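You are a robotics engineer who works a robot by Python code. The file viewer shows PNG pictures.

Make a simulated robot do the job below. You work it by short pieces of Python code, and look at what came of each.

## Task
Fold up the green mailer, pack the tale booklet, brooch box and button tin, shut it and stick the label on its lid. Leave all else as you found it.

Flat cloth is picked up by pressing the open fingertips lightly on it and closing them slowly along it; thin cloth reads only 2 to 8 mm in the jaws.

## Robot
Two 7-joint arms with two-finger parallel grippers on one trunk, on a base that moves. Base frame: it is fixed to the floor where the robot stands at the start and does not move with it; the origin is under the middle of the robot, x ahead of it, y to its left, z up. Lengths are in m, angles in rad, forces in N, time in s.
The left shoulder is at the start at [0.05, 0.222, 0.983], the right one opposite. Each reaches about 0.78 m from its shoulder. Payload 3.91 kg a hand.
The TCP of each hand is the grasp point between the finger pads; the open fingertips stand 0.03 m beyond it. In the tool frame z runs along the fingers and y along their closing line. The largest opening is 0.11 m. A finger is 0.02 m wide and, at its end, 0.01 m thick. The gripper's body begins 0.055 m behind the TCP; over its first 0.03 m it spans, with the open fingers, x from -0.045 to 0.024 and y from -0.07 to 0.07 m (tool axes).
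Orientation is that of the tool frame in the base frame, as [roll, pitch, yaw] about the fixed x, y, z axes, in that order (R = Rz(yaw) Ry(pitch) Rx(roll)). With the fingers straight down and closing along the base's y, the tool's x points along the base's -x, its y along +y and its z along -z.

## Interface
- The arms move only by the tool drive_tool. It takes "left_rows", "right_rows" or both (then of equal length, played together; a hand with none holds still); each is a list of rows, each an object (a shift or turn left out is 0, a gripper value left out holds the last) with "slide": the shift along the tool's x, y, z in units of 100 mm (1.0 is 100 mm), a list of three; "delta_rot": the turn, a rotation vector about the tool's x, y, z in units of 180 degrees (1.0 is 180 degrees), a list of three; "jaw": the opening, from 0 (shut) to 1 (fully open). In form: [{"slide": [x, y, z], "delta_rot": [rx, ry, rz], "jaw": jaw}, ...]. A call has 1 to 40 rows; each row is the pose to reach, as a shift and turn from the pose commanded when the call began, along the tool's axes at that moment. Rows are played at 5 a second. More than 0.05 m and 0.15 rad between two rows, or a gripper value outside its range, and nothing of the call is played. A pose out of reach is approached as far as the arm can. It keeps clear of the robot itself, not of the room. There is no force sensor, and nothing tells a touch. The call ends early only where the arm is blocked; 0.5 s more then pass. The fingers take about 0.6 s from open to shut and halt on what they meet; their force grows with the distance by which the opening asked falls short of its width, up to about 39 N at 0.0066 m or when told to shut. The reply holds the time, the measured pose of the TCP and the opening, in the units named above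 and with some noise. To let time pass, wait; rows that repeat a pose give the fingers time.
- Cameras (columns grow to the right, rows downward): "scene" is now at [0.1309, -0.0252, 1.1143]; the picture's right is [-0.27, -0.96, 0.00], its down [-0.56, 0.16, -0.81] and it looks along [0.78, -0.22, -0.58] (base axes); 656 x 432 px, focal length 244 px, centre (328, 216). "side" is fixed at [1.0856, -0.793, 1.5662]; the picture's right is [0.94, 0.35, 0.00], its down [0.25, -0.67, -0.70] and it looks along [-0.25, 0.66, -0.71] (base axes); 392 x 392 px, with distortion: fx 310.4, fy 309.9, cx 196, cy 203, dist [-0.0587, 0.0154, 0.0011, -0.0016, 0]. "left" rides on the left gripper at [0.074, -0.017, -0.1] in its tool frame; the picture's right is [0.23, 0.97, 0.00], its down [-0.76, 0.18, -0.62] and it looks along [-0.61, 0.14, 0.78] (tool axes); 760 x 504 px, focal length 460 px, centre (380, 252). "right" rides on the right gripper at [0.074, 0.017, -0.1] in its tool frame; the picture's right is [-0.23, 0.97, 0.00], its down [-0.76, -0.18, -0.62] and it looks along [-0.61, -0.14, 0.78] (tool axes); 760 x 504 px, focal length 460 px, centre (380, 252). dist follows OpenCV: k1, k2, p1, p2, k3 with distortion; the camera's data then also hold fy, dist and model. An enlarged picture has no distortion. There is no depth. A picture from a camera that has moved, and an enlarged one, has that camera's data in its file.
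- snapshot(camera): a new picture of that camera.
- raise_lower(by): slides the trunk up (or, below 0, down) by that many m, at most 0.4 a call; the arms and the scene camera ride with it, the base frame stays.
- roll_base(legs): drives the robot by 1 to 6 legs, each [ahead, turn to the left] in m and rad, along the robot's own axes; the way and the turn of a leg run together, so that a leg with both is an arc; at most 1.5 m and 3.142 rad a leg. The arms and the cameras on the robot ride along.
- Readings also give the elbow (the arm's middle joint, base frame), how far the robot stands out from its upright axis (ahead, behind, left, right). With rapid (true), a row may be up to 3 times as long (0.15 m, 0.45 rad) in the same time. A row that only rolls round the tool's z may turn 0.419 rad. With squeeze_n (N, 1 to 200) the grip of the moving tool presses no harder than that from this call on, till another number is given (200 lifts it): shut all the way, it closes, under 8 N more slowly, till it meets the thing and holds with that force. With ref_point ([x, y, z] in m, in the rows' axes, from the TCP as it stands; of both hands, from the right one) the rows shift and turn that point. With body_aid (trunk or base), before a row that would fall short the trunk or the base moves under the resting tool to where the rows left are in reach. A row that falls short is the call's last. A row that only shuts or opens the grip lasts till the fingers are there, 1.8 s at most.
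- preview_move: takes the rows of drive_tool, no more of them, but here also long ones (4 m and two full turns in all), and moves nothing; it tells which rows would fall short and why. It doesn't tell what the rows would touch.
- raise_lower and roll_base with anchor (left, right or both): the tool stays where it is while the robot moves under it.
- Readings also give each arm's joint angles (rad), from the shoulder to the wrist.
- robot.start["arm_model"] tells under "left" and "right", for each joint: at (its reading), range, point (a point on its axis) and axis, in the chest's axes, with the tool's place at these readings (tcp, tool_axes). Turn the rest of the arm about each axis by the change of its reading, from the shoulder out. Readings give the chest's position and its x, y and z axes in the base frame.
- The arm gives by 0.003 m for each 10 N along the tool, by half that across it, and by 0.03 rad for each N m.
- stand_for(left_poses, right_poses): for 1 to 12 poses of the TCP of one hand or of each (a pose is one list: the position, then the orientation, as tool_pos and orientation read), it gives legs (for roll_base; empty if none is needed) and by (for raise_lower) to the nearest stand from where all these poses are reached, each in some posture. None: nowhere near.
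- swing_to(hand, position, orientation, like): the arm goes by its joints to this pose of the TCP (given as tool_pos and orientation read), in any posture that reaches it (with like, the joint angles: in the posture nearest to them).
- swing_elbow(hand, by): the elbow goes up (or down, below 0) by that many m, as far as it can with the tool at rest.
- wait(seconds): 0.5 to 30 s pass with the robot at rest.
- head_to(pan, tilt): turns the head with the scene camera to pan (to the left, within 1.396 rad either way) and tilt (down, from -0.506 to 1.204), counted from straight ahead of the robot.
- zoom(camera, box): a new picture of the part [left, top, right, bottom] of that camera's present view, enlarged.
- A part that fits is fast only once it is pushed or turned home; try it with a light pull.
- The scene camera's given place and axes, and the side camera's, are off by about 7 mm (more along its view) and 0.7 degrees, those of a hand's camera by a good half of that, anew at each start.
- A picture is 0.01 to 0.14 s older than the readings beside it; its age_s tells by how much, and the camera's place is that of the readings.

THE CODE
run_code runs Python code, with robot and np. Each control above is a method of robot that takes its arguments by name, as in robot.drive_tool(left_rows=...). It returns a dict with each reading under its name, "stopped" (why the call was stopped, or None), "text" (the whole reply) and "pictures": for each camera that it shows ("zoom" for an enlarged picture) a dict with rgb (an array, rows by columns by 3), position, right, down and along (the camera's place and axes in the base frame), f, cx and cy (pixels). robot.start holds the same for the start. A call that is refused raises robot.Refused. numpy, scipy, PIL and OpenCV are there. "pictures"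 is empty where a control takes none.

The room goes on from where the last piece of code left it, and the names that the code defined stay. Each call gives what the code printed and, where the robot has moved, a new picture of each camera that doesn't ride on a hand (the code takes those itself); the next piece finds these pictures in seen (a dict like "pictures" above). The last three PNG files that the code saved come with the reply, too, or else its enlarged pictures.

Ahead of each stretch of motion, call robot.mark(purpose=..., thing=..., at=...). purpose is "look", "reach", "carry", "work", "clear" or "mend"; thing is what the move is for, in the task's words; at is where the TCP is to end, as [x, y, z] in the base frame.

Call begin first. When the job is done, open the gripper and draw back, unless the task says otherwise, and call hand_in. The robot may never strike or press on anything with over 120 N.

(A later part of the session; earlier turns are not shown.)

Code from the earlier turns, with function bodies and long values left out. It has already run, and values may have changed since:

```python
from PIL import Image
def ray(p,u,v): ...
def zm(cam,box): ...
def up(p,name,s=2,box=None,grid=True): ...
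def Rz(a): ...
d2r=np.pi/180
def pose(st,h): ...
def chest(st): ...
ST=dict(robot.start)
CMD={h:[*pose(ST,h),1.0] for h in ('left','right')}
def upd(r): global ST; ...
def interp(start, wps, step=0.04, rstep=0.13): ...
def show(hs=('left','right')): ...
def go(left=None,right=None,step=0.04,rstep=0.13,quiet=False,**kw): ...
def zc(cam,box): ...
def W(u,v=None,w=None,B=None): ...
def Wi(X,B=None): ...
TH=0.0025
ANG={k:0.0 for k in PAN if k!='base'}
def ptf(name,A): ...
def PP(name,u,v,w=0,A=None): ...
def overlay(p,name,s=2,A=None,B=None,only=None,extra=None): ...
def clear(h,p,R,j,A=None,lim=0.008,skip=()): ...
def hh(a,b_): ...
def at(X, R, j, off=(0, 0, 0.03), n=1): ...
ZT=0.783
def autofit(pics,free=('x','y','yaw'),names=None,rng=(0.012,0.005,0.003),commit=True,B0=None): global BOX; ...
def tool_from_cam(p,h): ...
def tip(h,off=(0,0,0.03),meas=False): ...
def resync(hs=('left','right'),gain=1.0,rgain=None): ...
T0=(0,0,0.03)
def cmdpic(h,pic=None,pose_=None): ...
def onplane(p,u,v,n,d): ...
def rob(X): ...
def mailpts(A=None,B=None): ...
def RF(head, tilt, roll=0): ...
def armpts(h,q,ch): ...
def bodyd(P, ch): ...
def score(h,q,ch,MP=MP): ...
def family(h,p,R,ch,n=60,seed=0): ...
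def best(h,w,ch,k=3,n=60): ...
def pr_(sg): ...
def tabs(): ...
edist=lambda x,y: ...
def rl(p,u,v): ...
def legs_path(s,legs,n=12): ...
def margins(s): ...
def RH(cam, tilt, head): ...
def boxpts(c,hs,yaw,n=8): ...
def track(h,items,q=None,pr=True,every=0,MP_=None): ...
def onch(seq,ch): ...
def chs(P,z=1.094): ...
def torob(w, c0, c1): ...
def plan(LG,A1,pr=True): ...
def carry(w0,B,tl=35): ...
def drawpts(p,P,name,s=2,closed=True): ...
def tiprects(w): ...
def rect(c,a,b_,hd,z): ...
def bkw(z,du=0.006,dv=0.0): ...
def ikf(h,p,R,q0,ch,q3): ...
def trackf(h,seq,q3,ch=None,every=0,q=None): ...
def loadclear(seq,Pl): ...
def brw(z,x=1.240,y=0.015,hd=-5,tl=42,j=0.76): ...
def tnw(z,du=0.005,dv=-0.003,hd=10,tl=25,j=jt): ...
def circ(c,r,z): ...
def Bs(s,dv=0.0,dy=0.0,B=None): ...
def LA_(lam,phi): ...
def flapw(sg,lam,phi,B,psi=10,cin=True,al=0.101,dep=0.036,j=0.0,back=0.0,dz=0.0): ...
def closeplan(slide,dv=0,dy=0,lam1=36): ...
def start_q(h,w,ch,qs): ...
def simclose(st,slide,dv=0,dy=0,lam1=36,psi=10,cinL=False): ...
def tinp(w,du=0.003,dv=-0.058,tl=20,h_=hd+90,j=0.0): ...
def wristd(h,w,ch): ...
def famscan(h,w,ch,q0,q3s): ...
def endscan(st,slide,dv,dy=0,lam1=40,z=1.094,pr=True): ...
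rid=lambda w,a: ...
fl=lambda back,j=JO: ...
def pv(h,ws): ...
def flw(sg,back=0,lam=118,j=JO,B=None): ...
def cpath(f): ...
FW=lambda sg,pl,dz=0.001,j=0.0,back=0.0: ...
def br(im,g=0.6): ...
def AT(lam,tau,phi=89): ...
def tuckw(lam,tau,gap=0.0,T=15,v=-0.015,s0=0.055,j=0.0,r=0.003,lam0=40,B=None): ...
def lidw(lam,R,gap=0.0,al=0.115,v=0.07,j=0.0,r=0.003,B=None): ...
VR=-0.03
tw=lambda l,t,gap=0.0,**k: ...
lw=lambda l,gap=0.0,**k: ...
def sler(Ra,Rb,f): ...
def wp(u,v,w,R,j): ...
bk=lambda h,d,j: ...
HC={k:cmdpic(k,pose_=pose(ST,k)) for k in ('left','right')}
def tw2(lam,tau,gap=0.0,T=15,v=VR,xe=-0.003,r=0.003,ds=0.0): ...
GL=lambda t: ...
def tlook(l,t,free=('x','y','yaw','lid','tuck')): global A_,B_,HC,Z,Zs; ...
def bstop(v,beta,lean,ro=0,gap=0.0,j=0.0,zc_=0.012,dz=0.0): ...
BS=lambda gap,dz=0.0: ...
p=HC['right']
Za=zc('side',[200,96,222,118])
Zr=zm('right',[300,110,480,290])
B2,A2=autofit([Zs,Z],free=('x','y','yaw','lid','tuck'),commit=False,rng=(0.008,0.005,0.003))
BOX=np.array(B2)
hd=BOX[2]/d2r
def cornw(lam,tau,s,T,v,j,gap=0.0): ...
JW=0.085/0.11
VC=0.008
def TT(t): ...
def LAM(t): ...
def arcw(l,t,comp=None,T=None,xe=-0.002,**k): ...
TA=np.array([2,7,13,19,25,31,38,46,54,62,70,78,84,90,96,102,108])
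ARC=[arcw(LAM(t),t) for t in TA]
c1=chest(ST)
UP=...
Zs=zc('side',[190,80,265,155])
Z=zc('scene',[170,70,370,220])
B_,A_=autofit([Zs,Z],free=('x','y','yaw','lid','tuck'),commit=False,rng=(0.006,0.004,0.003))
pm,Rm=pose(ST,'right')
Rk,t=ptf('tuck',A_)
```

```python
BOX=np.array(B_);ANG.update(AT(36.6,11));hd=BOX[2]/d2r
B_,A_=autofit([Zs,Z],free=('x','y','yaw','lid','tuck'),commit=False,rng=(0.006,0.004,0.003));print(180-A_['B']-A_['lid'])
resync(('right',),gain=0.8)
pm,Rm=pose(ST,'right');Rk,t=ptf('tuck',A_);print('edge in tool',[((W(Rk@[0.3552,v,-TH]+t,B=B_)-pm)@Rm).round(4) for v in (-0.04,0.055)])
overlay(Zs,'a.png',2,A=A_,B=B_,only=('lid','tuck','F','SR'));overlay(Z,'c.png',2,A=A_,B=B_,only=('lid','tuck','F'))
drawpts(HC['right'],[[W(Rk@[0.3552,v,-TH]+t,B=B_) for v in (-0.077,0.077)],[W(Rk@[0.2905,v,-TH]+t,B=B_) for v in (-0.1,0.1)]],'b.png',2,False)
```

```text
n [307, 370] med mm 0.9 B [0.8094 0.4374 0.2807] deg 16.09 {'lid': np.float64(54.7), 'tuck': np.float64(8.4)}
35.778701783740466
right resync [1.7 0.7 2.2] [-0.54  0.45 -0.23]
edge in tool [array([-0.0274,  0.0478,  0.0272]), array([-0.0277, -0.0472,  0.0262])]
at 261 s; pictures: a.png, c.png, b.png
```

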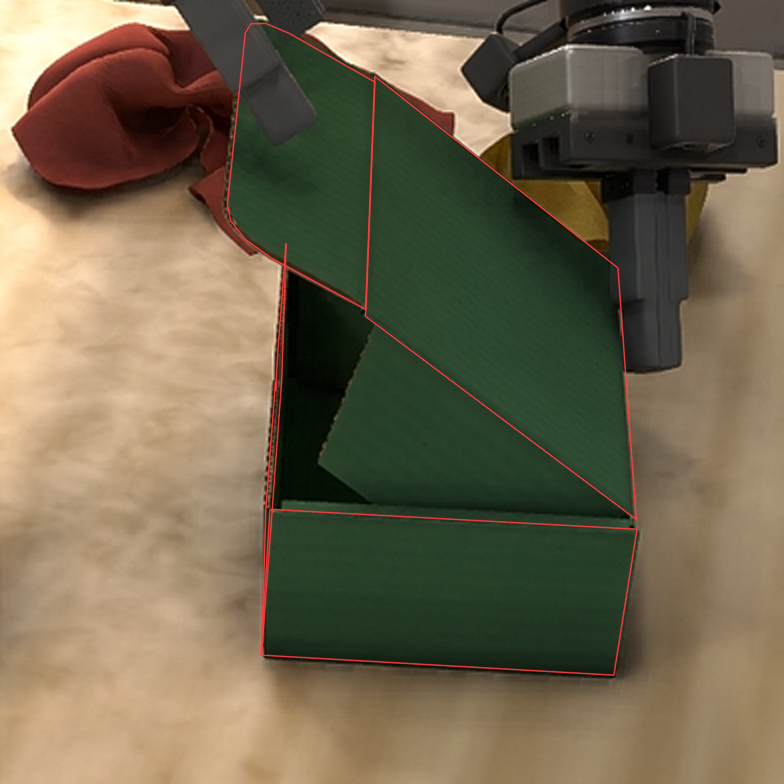

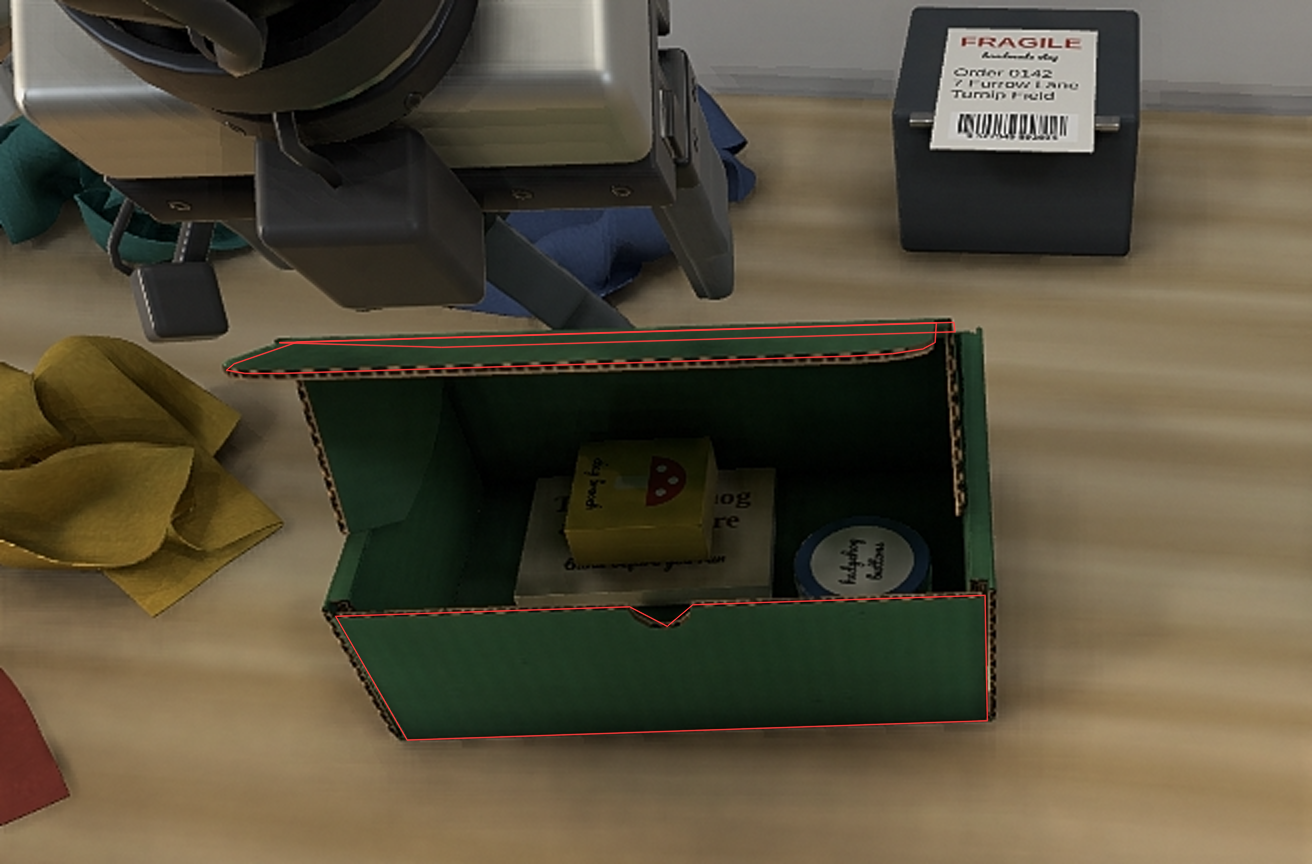

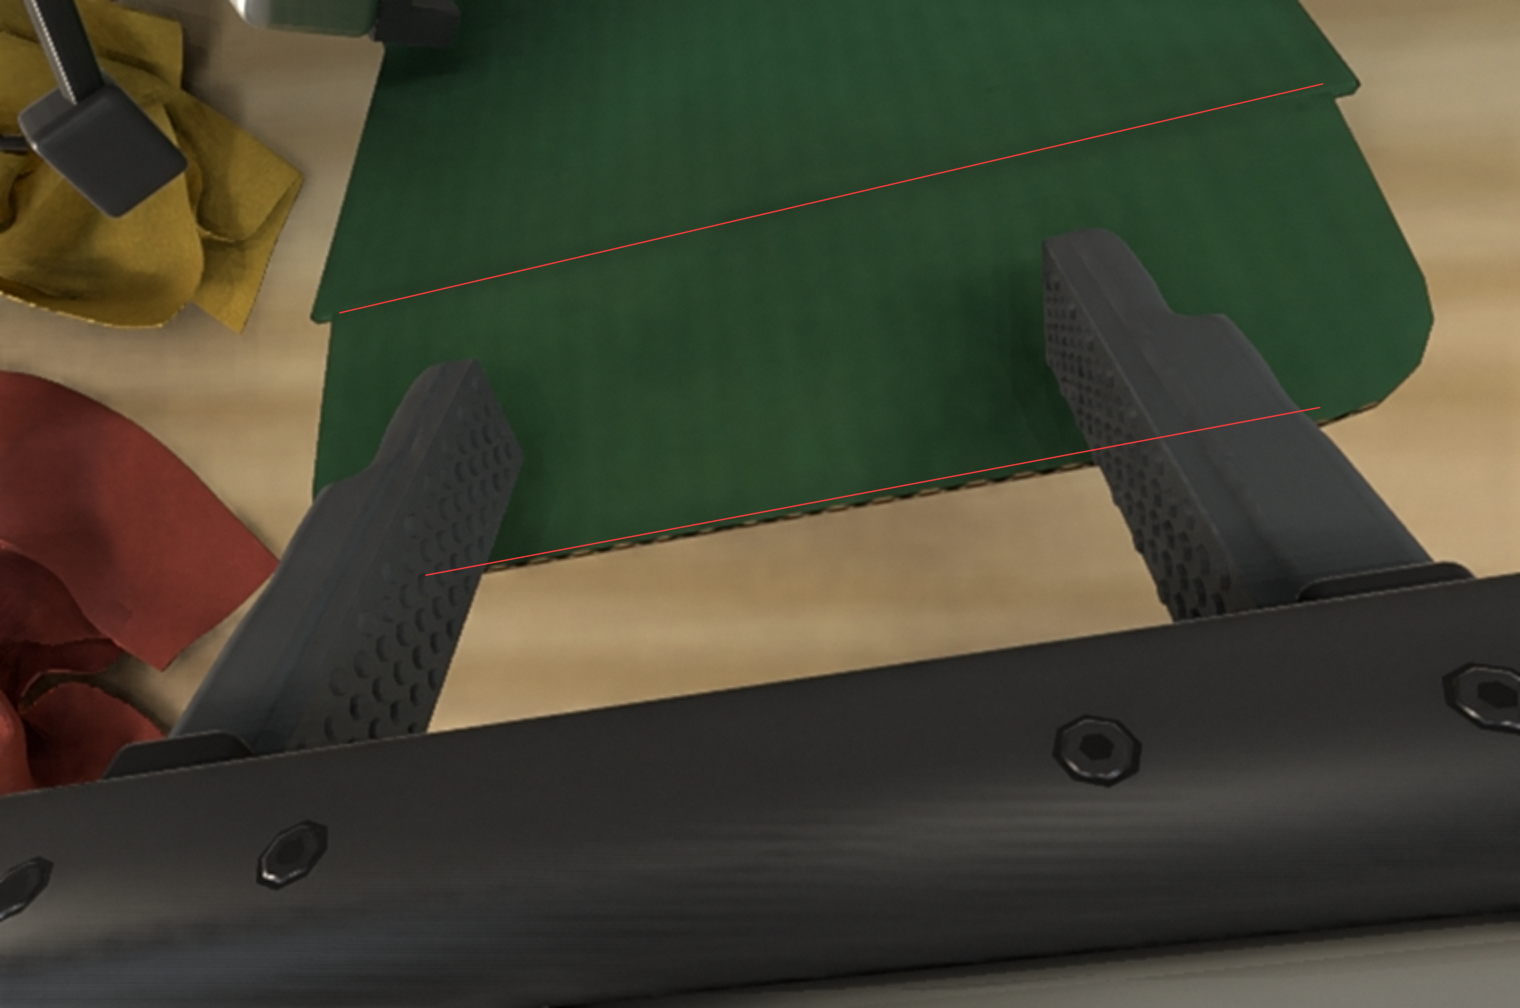

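```python
BOX=np.array(B_);ANG.update(AT(36.2,10.8));hd=BOX[2]/d2r
def TT(t): return float(np.interp(t,[11,28,80,108],[47,54,54,20]))
def LAM(t): return float(np.interp(t,[11,20,110],[36.2,35.2,31]))
def arcw(l,t,comp=None,T=None,xe=-0.001,**k):
    w=tw2(l,t,T=TT(t) if T is None else T,v=VC,xe=xe,**k);e=w[0]+w[1]@np.array(T0);d=W(0.075,VC,0.069)-e;d/=np.linalg.norm(d)
    c=float(np.interp(t,[11,22,34,60,90],[0,0.006,0.007,0.004,0.0025])) if comp is None else comp
    return (w[0]+d*c,w[1],JW,1)
a0=arcw(36.2,10.8,T=43,xe=-0.012,gap=0.009);a1=arcw(36.2,10.8,T=47,gap=0.005);a2=arcw(36.2,10.8,T=47,gap=0.0005)
print([[c for c in clear('right',*s,lim=0.006) if '+' in c[1]] for s in interp(CMD['right'],[a0,a1,a2],0.006)])
go(right=[a0,a1,a2])
pm,Rm=pose(ST,'right');Rk,t=ptf('tuck',ANG);HR=cmdpic('right',pose_=(pm,Rm));print('edge in tool',[((W(Rk@[0.3552,v,-TH]+t)-pm)@Rm).round(4) for v in (-0.04,0.055)])
drawpts(HR,[[W(Rk@[0.3552,v,-TH]+t) for v in (-0.077,0.077)]]+[[pm+Rm@[x,y,0.03] for y in (-0.0425,-0.035)] for x in (-0.01,0,0.01)]+[[pm+Rm@[x,y,0.03] for y in (0.0425,0.035)] for x in (-0.01,0,0.01)],'b.png',2,False)
Za=zc('side',[200,84,230,114]);up(Za,'a.png',2)
```

```text
[[], [], [], [], [], [], [('tuck', 'tip+', 5.3)], [('tuck', 'tip+', 4.1)], [('tuck', 'tip+', -0.4)]]
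right pos [0.6888 0.4113 0.9878] err mm [-1.8 -0.2 -0.3] deg [ 0.3 -0.1  0. ] w 0.085 q [ 2.18 -0.23 -1.93  1.73 -1.85  1.28  2.02] elbow [0.633 0.128 1.248]
edge in tool [array([0.0004, 0.0484, 0.0315]), array([ 0.0002, -0.0466,  0.0317])]
at 263 s; pictures: scene, side, b.png, a.png
```

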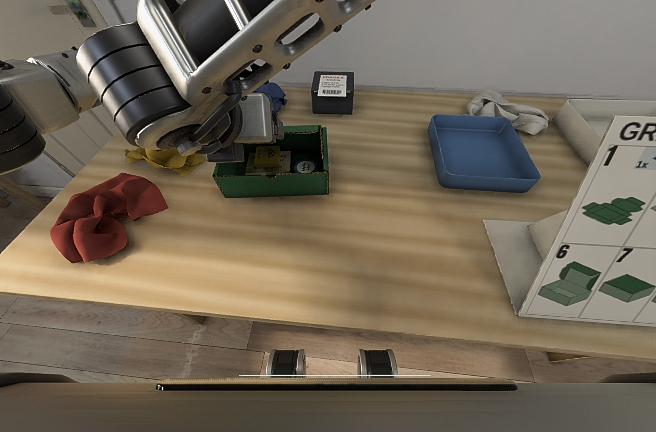

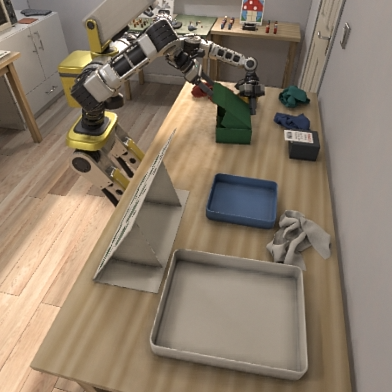

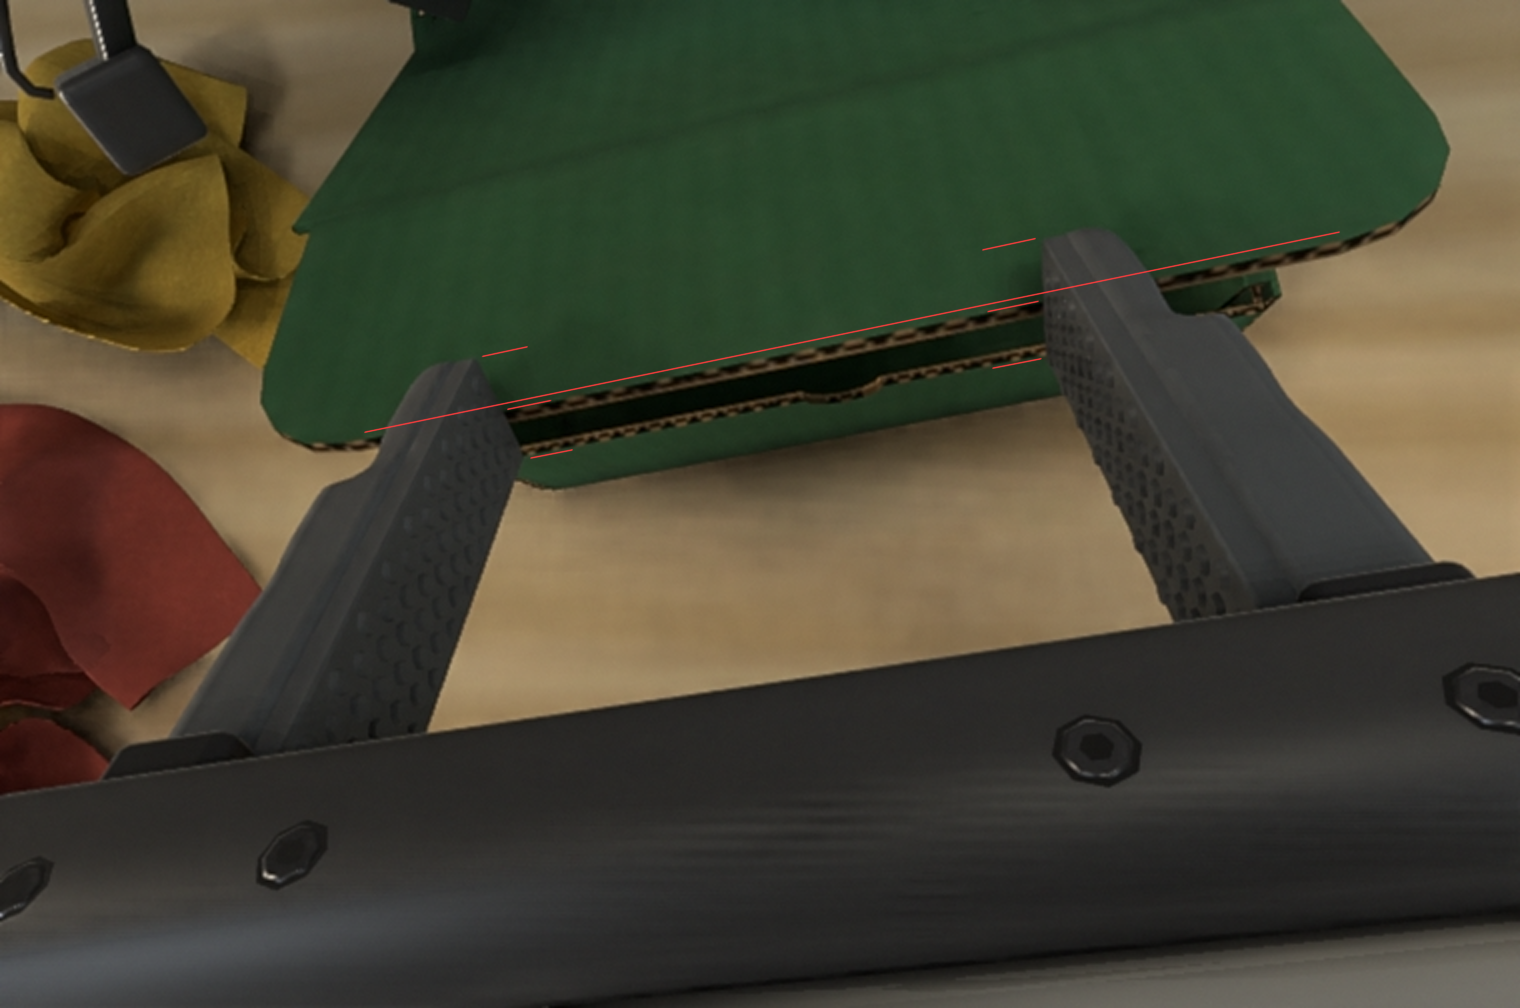

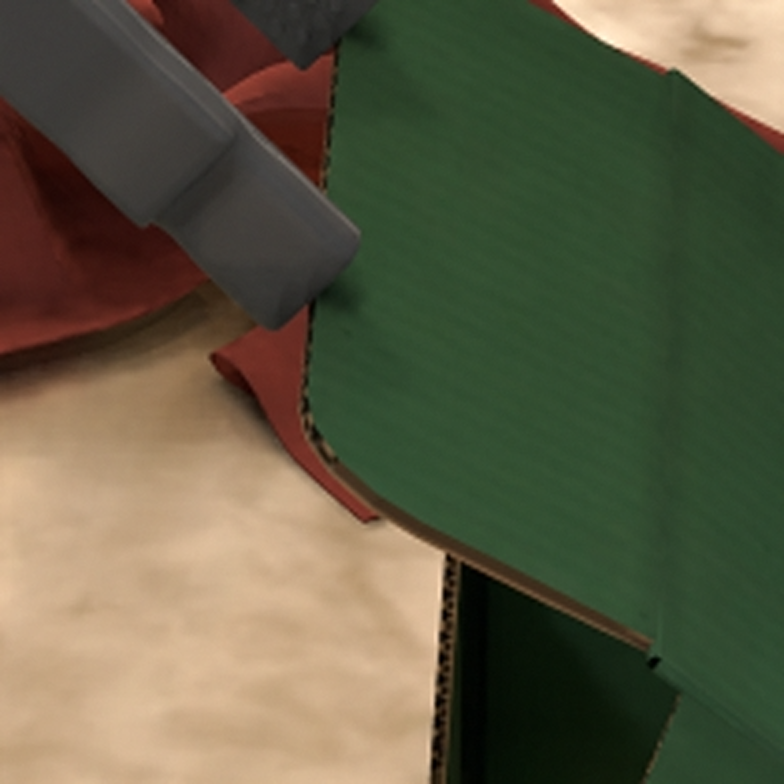

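```python
robot.mark(purpose='work',thing='green mailer tuck flap',at=arcw(31,108)[0].round(3).tolist())
go(right=[arcw(LAM(t),t,comp=float(np.interp(t,[11,22,34,60,90],[0.002,0.007,0.008,0.005,0.003]))) for t in (14,19,25,31,38,46,54,62)]);show(('left',))
def tl2(l,t):
    global Zs,Z,B_,A_,HR
    ANG.update(AT(l,t));robot.snapshot(camera='side')
    Zs=zc('side',[190,80,265,155]);Z=zc('scene',[170,70,370,220])
    B_,A_=autofit([Zs,Z],free=('x','y','yaw','lid','tuck'),commit=False,rng=(0.012,0.008,0.005,0.003));print('box shift',Wi([B_[0],B_[1],ZT]),(B_[2]-BOX[2])/d2r,'lam',180-A_['B']-A_['lid'],'tip',PP('tuck',0.3552,0,-TH,A_).round(4))
    pm,Rm=pose(ST,'right');Rk,t=ptf('tuck',A_);HR=cmdpic('right',pose_=(pm,Rm));print('edge in tool',[((W(Rk@[0.3552,v,-TH]+t,B=B_)-pm)@Rm).round(4) for v in (-0.04,0.055)])
    overlay(Zs,'a.png',2,A=A_,B=B_,only=('lid','tuck','F','SR'));overlay(Z,'c.png',2,A=A_,B=B_,only=('lid','tuck','F'))
    HR['rgb']=br(HR['rgb'],0.7);drawpts(HR,[[W(Rk@[0.3552,v,-TH]+t,B=B_) for v in (-0.077,0.077)]]+[[pm+Rm@[x,y,0.03] for y in (-0.0425,-0.035)] for x in (-0.01,0,0.01)]+[[pm+Rm@[x,y,0.03] for y in (0.0425,0.035)] for x in (-0.01,0,0.01)],'b.png',2,False)
tl2(33,60)
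```

```text
right pos [0.6879 0.4103 0.9175] err mm [-1.7 -0.9 -1.1] deg [ 0.2 -0.   0.2] w 0.0849 q [ 1.92 -0.3  -2.02  1.75 -2.19  1.43  2.2 ] elbow [0.654 0.151 1.184]
left pos [0.8778 0.5142 0.8651] err mm [-1.1  0.9  0.1] deg [0.2 0.1 0. ] w 0.0 q [ 1.48  0.52 -1.7   0.82  2.24 -1.1  -0.88] elbow [0.542 0.607 1.071]
n [300, 152] med mm 0.96 B [0.8125 0.4382 0.2855] deg 16.36 {'lid': np.float64(57.5), 'tuck': np.float64(63.2)}
box shift [ 0.0032 -0.0001  0.    ] 0.2723306110829299 lam 32.99535066514168 tip [-0.1029  0.      0.1165]
edge in tool [array([-0.    ,  0.0484,  0.0304]), array([-0.0004, -0.0466,  0.0304])]
at 265 s; pictures: scene, side, a.png, c.png, b.png
```

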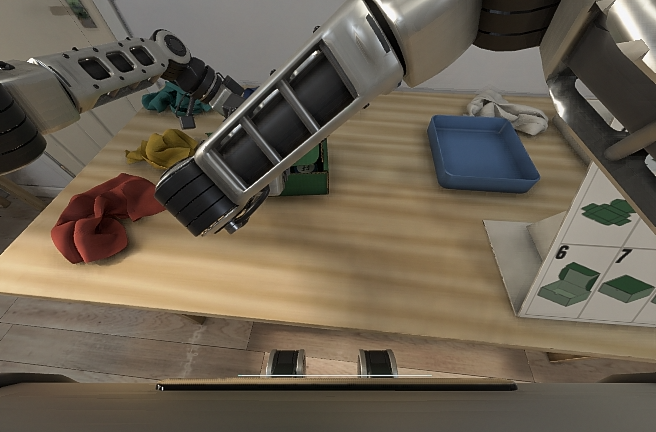

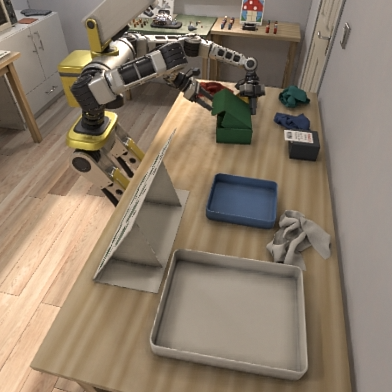

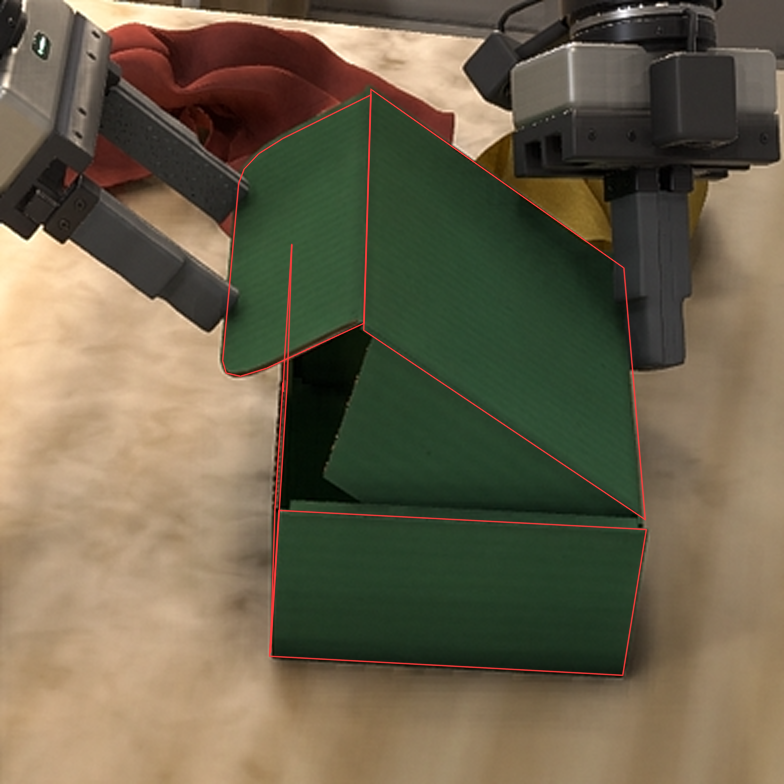

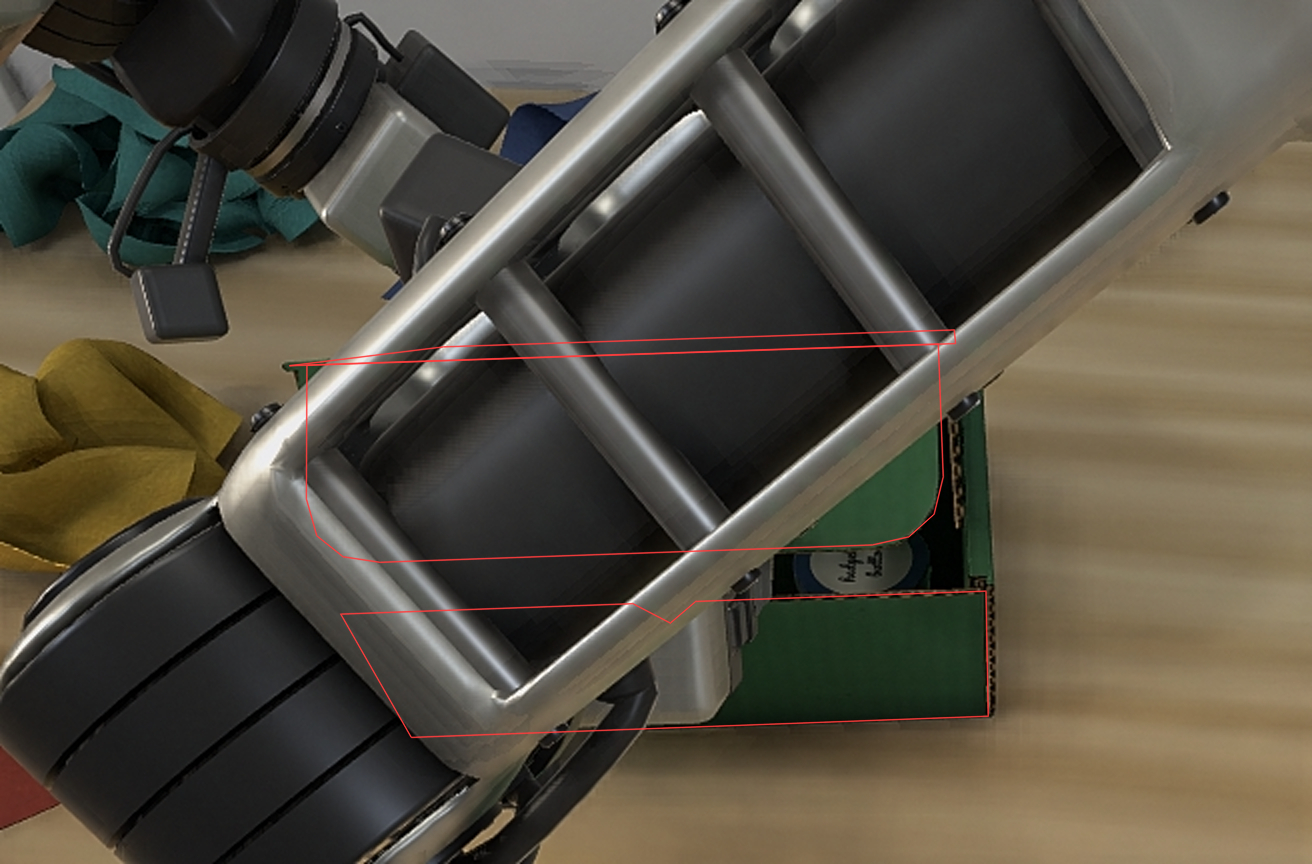

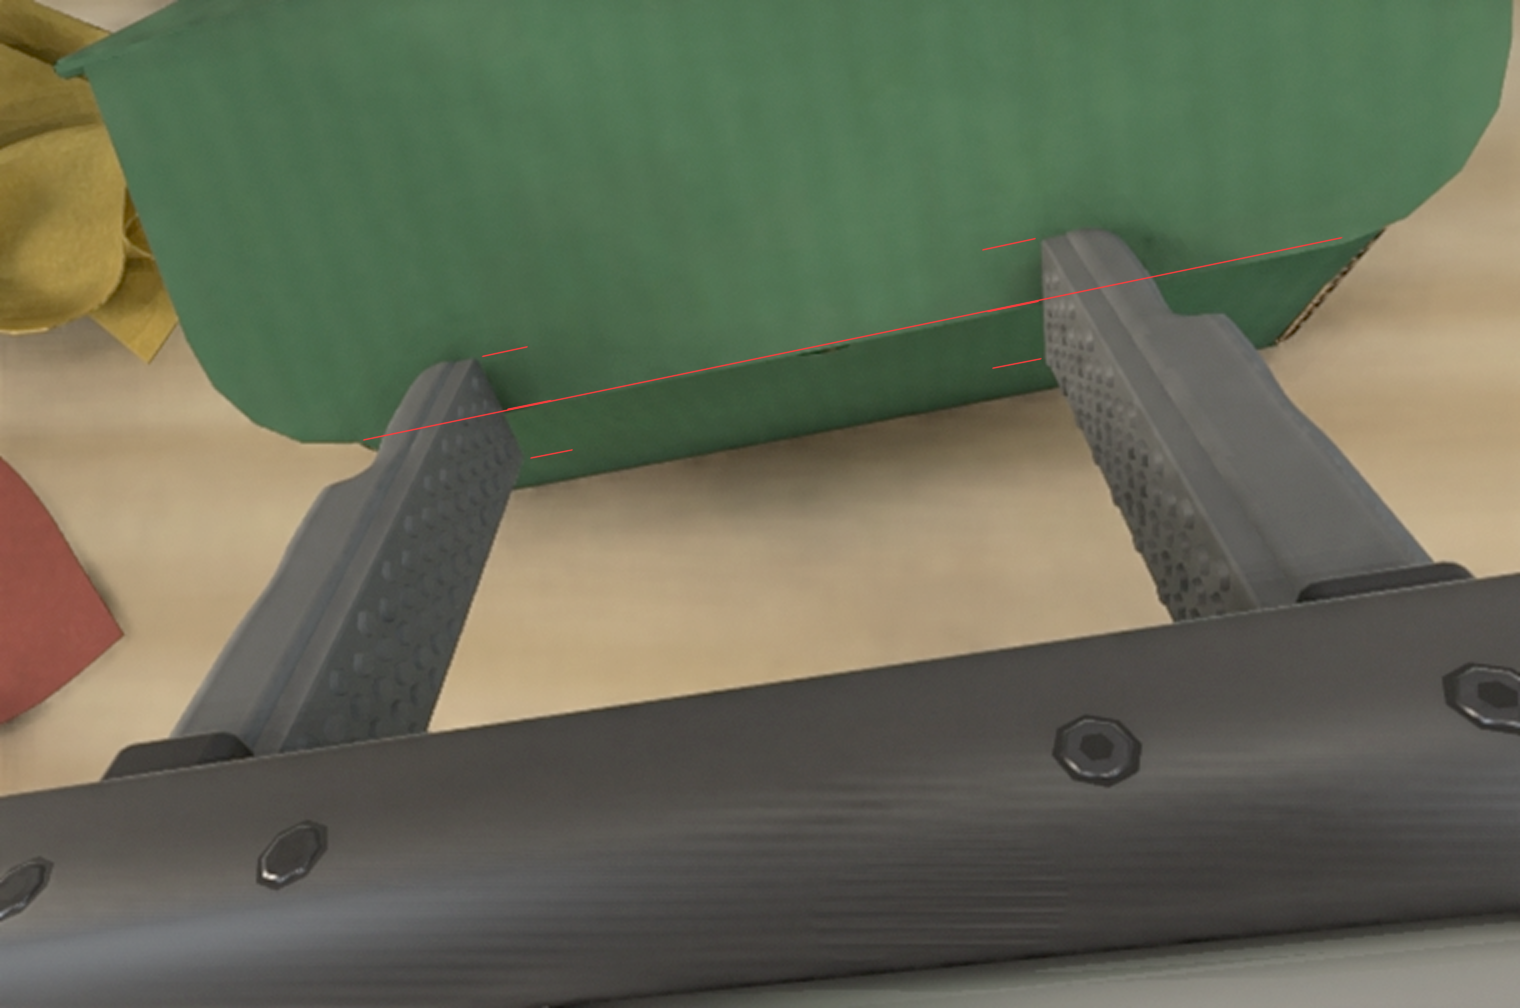

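```python
BOX=np.array(B_);hd=BOX[2]/d2r
A2_=[(32.7,70,54),(32.4,77,52),(32.0,84,45),(31.6,90,37),(31.2,95,29),(30.8,99.5,21),(30.4,103.5,13),(29.8,106.5,5)]
ws=[arcw(l,t,comp=0.002,T=T,xe=0.0) for l,t,T in A2_];wend=arcw(23.5,104.6,comp=0.0015,T=3,xe=0.0)
print(tip('right').round(4),Wi(arcw(33,63.2,comp=0.002,T=54,xe=0)[0]+arcw(33,63.2,comp=0.002,T=54,xe=0)[1]@np.array(T0)).round(4))
print([hh(tuple(CMD['left']),w[:3]) for w in ws[-2:]+[wend]],pv('right',ws+[wend]));track('right',onch([w[:3] for w in ws+[wend]],chest(ST)),MP_=mailpts(AT(30,105)))
print(clear('right',*wend[:3],A=AT(23.5,104.6),lim=0.008))
go(right=ws,step=0.05,rstep=0.148);show(('left',))
tl2(30,106)
```

```text
[-0.1013  0.0086  0.118 ] [-0.101  0.008  0.116]
[(65.0, 'cam'), (51.3, 'cam'), (41.3, 'cam')] every row is in reach
right 9 rows: ik -0.0002 arm-board 0.128 arm-mailer 0.104 body 0.090 lim 0.10 hand-mailer -0.002 hand-things 0.148 dq -0.18 
    q [ 1.66 -0.24 -1.8   1.   -1.41  1.39  1.18] elbow [0.675 0.14  1.115]
[('F', 'tip+', 1.0), ('F', 'tip-', 1.0), ('tuck', 'tip+', -2.1), ('tuck', 'fin+', 2.8), ('tuck', 'tip-', -2.1), ('tuck', 'fin-', 2.8)]
right pos [0.7377 0.4247 0.8958] err mm [-1.1 -0.2 -2.8] deg [0.2 0.  0.2] w 0.0849 q [ 1.66 -0.22 -1.73  1.04 -1.49  1.42  1.2 ] elbow [0.678 0.133 1.115]
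left pos [0.8776 0.5137 0.8652] err mm [-1.3  0.4  0.2] deg [ 0.1  0.2 -0. ] w 0.0 q [ 1.48  0.52 -1.7   0.82  2.24 -1.11 -0.87] elbow [0.541 0.605 1.067]
n [272, 321] med mm 1.09 B [0.812  0.4377 0.2937] deg 16.83 {'lid': np.float64(61.3), 'tuck': np.float64(109.3)}
box shift [-0.0006 -0.0003  0.    ] 0.4731955794625914 lam 29.23393930400696 tip [-0.0637  0.      0.0763]
edge in tool [array([0.0081, 0.0491, 0.0372]), array([ 0.0077, -0.0459,  0.0375])]
at 267 s; pictures: scene, side, a.png, c.png, b.png
```

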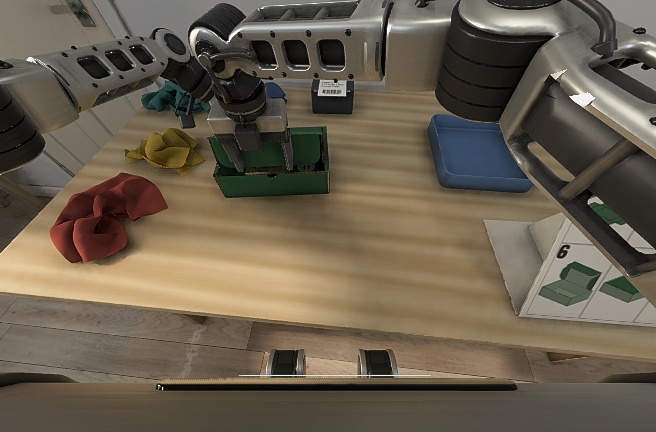

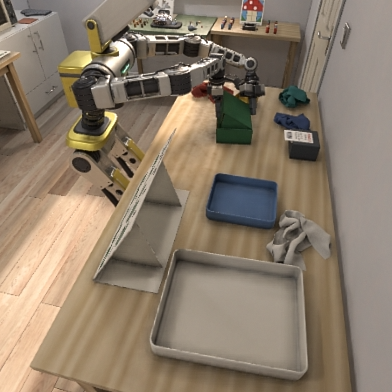

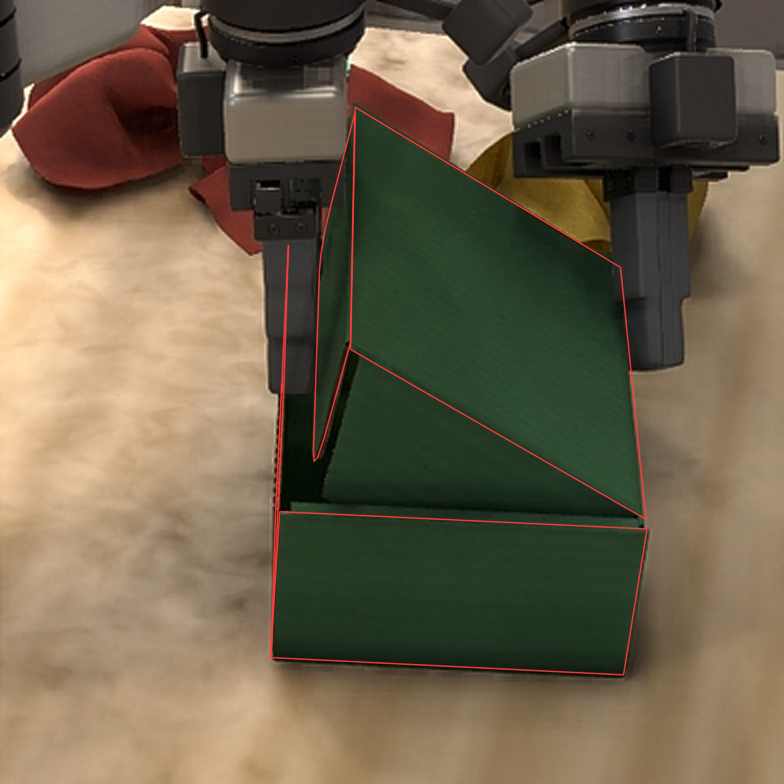

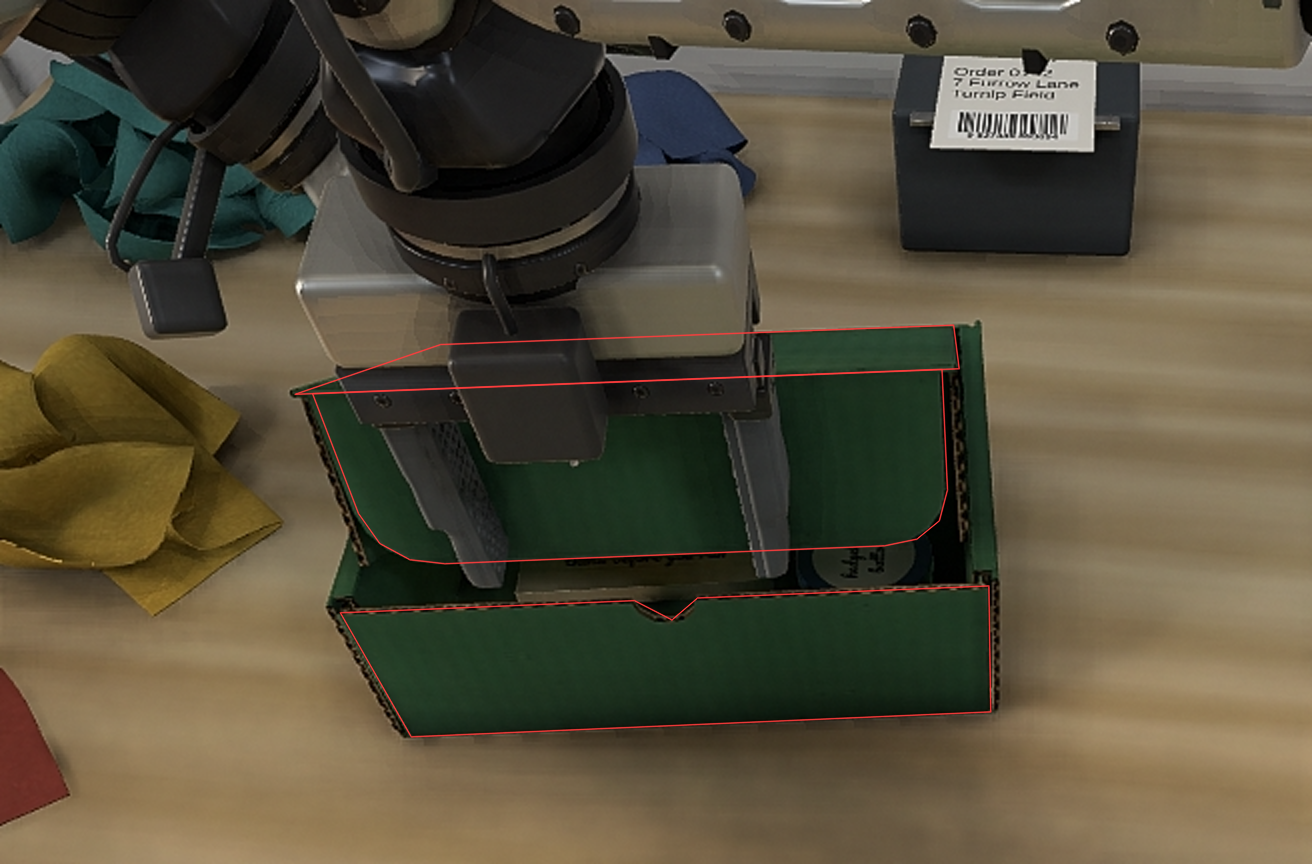

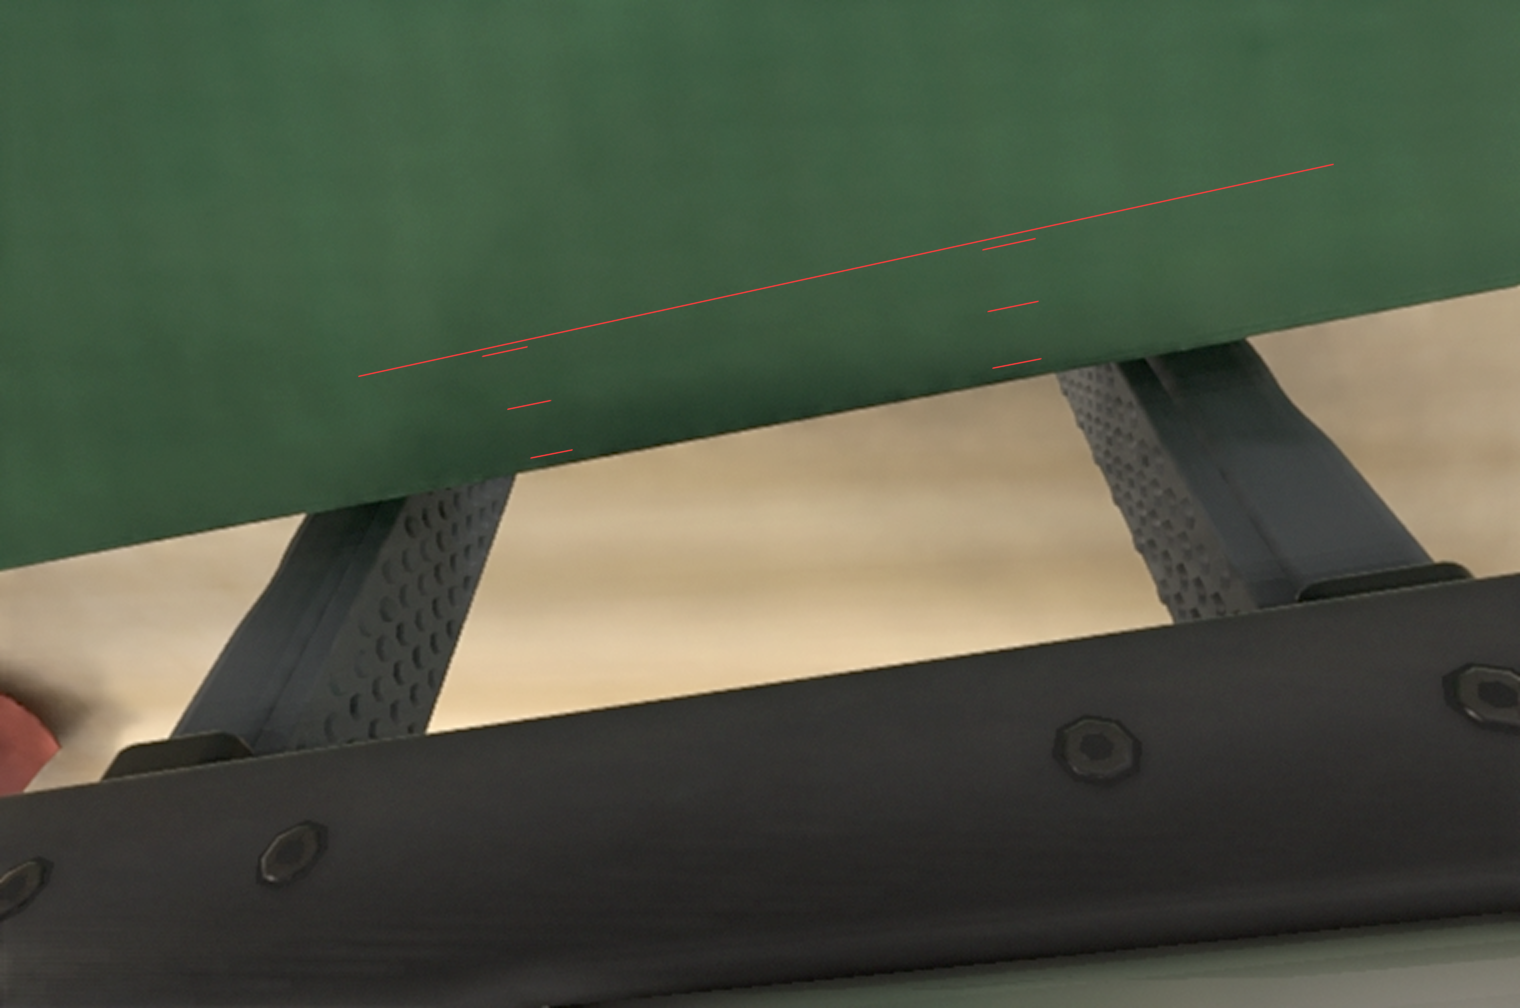

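```python
BOX=np.array(B_);hd=BOX[2]/d2r;eu=Rz(BOX[2])[:,0];ez=np.array([0,0,1.0])
p0,R0=CMD['right'][0].copy(),CMD['right'][1].copy();print(tip('right',meas=True).round(4))
R2_=RF(hd-0.2,2);t0=p0+R0@np.array([0.007,0,0.027])
mv=lambda du,dw,f:at(t0+eu*du+ez*dw,sler(R0,R2_,f),JW,(0.007,0,0.027))
go(right=[mv(-0.0015,-0.0065,0.5),mv(-0.003,-0.012,1),mv(-0.008,-0.0122,1)]);print(tip('right',meas=True).round(4));show(('left',))
tl2(24,103)
Zf=zc('scene',[205,150,340,205]);Image.fromarray(br(Zf['rgb'])).resize((Zf['rgb'].shape[1]*2,Zf['rgb'].shape[0]*2),Image.BICUBIC).save('b.png')
```

```text
[-0.0723  0.0091  0.0829]
right pos [0.7307 0.4229 0.8853] err mm [-1.7 -0.  -1.5] deg [ 0.2 -0.3  0.3] w 0.0849 q [ 1.63 -0.22 -1.73  1.03 -1.47  1.44  1.19] elbow [0.675 0.134 1.108]
[-0.0809  0.0094  0.0723]
left pos [0.8782 0.5132 0.8648] err mm [-0.7 -0.1 -0.2] deg [ 0.1  0.2 -0. ] w 0.0 q [ 1.48  0.52 -1.7   0.82  2.24 -1.11 -0.87] elbow [0.541 0.605 1.067]
n [271, 309] med mm 1.0 B [0.8119 0.4375 0.2958] deg 16.95 {'lid': np.float64(61.0), 'tuck': np.float64(98.7)}
box shift [-0.0002 -0.0002  0.    ] 0.11555397138784927 lam 29.477288451699337 tip [-0.0752  0.      0.0803]
edge in tool [array([0.0059, 0.0497, 0.0222]), array([ 0.0058, -0.0453,  0.0223])]
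at 268 s; pictures: scene, side, a.png, c.png, b.png
```

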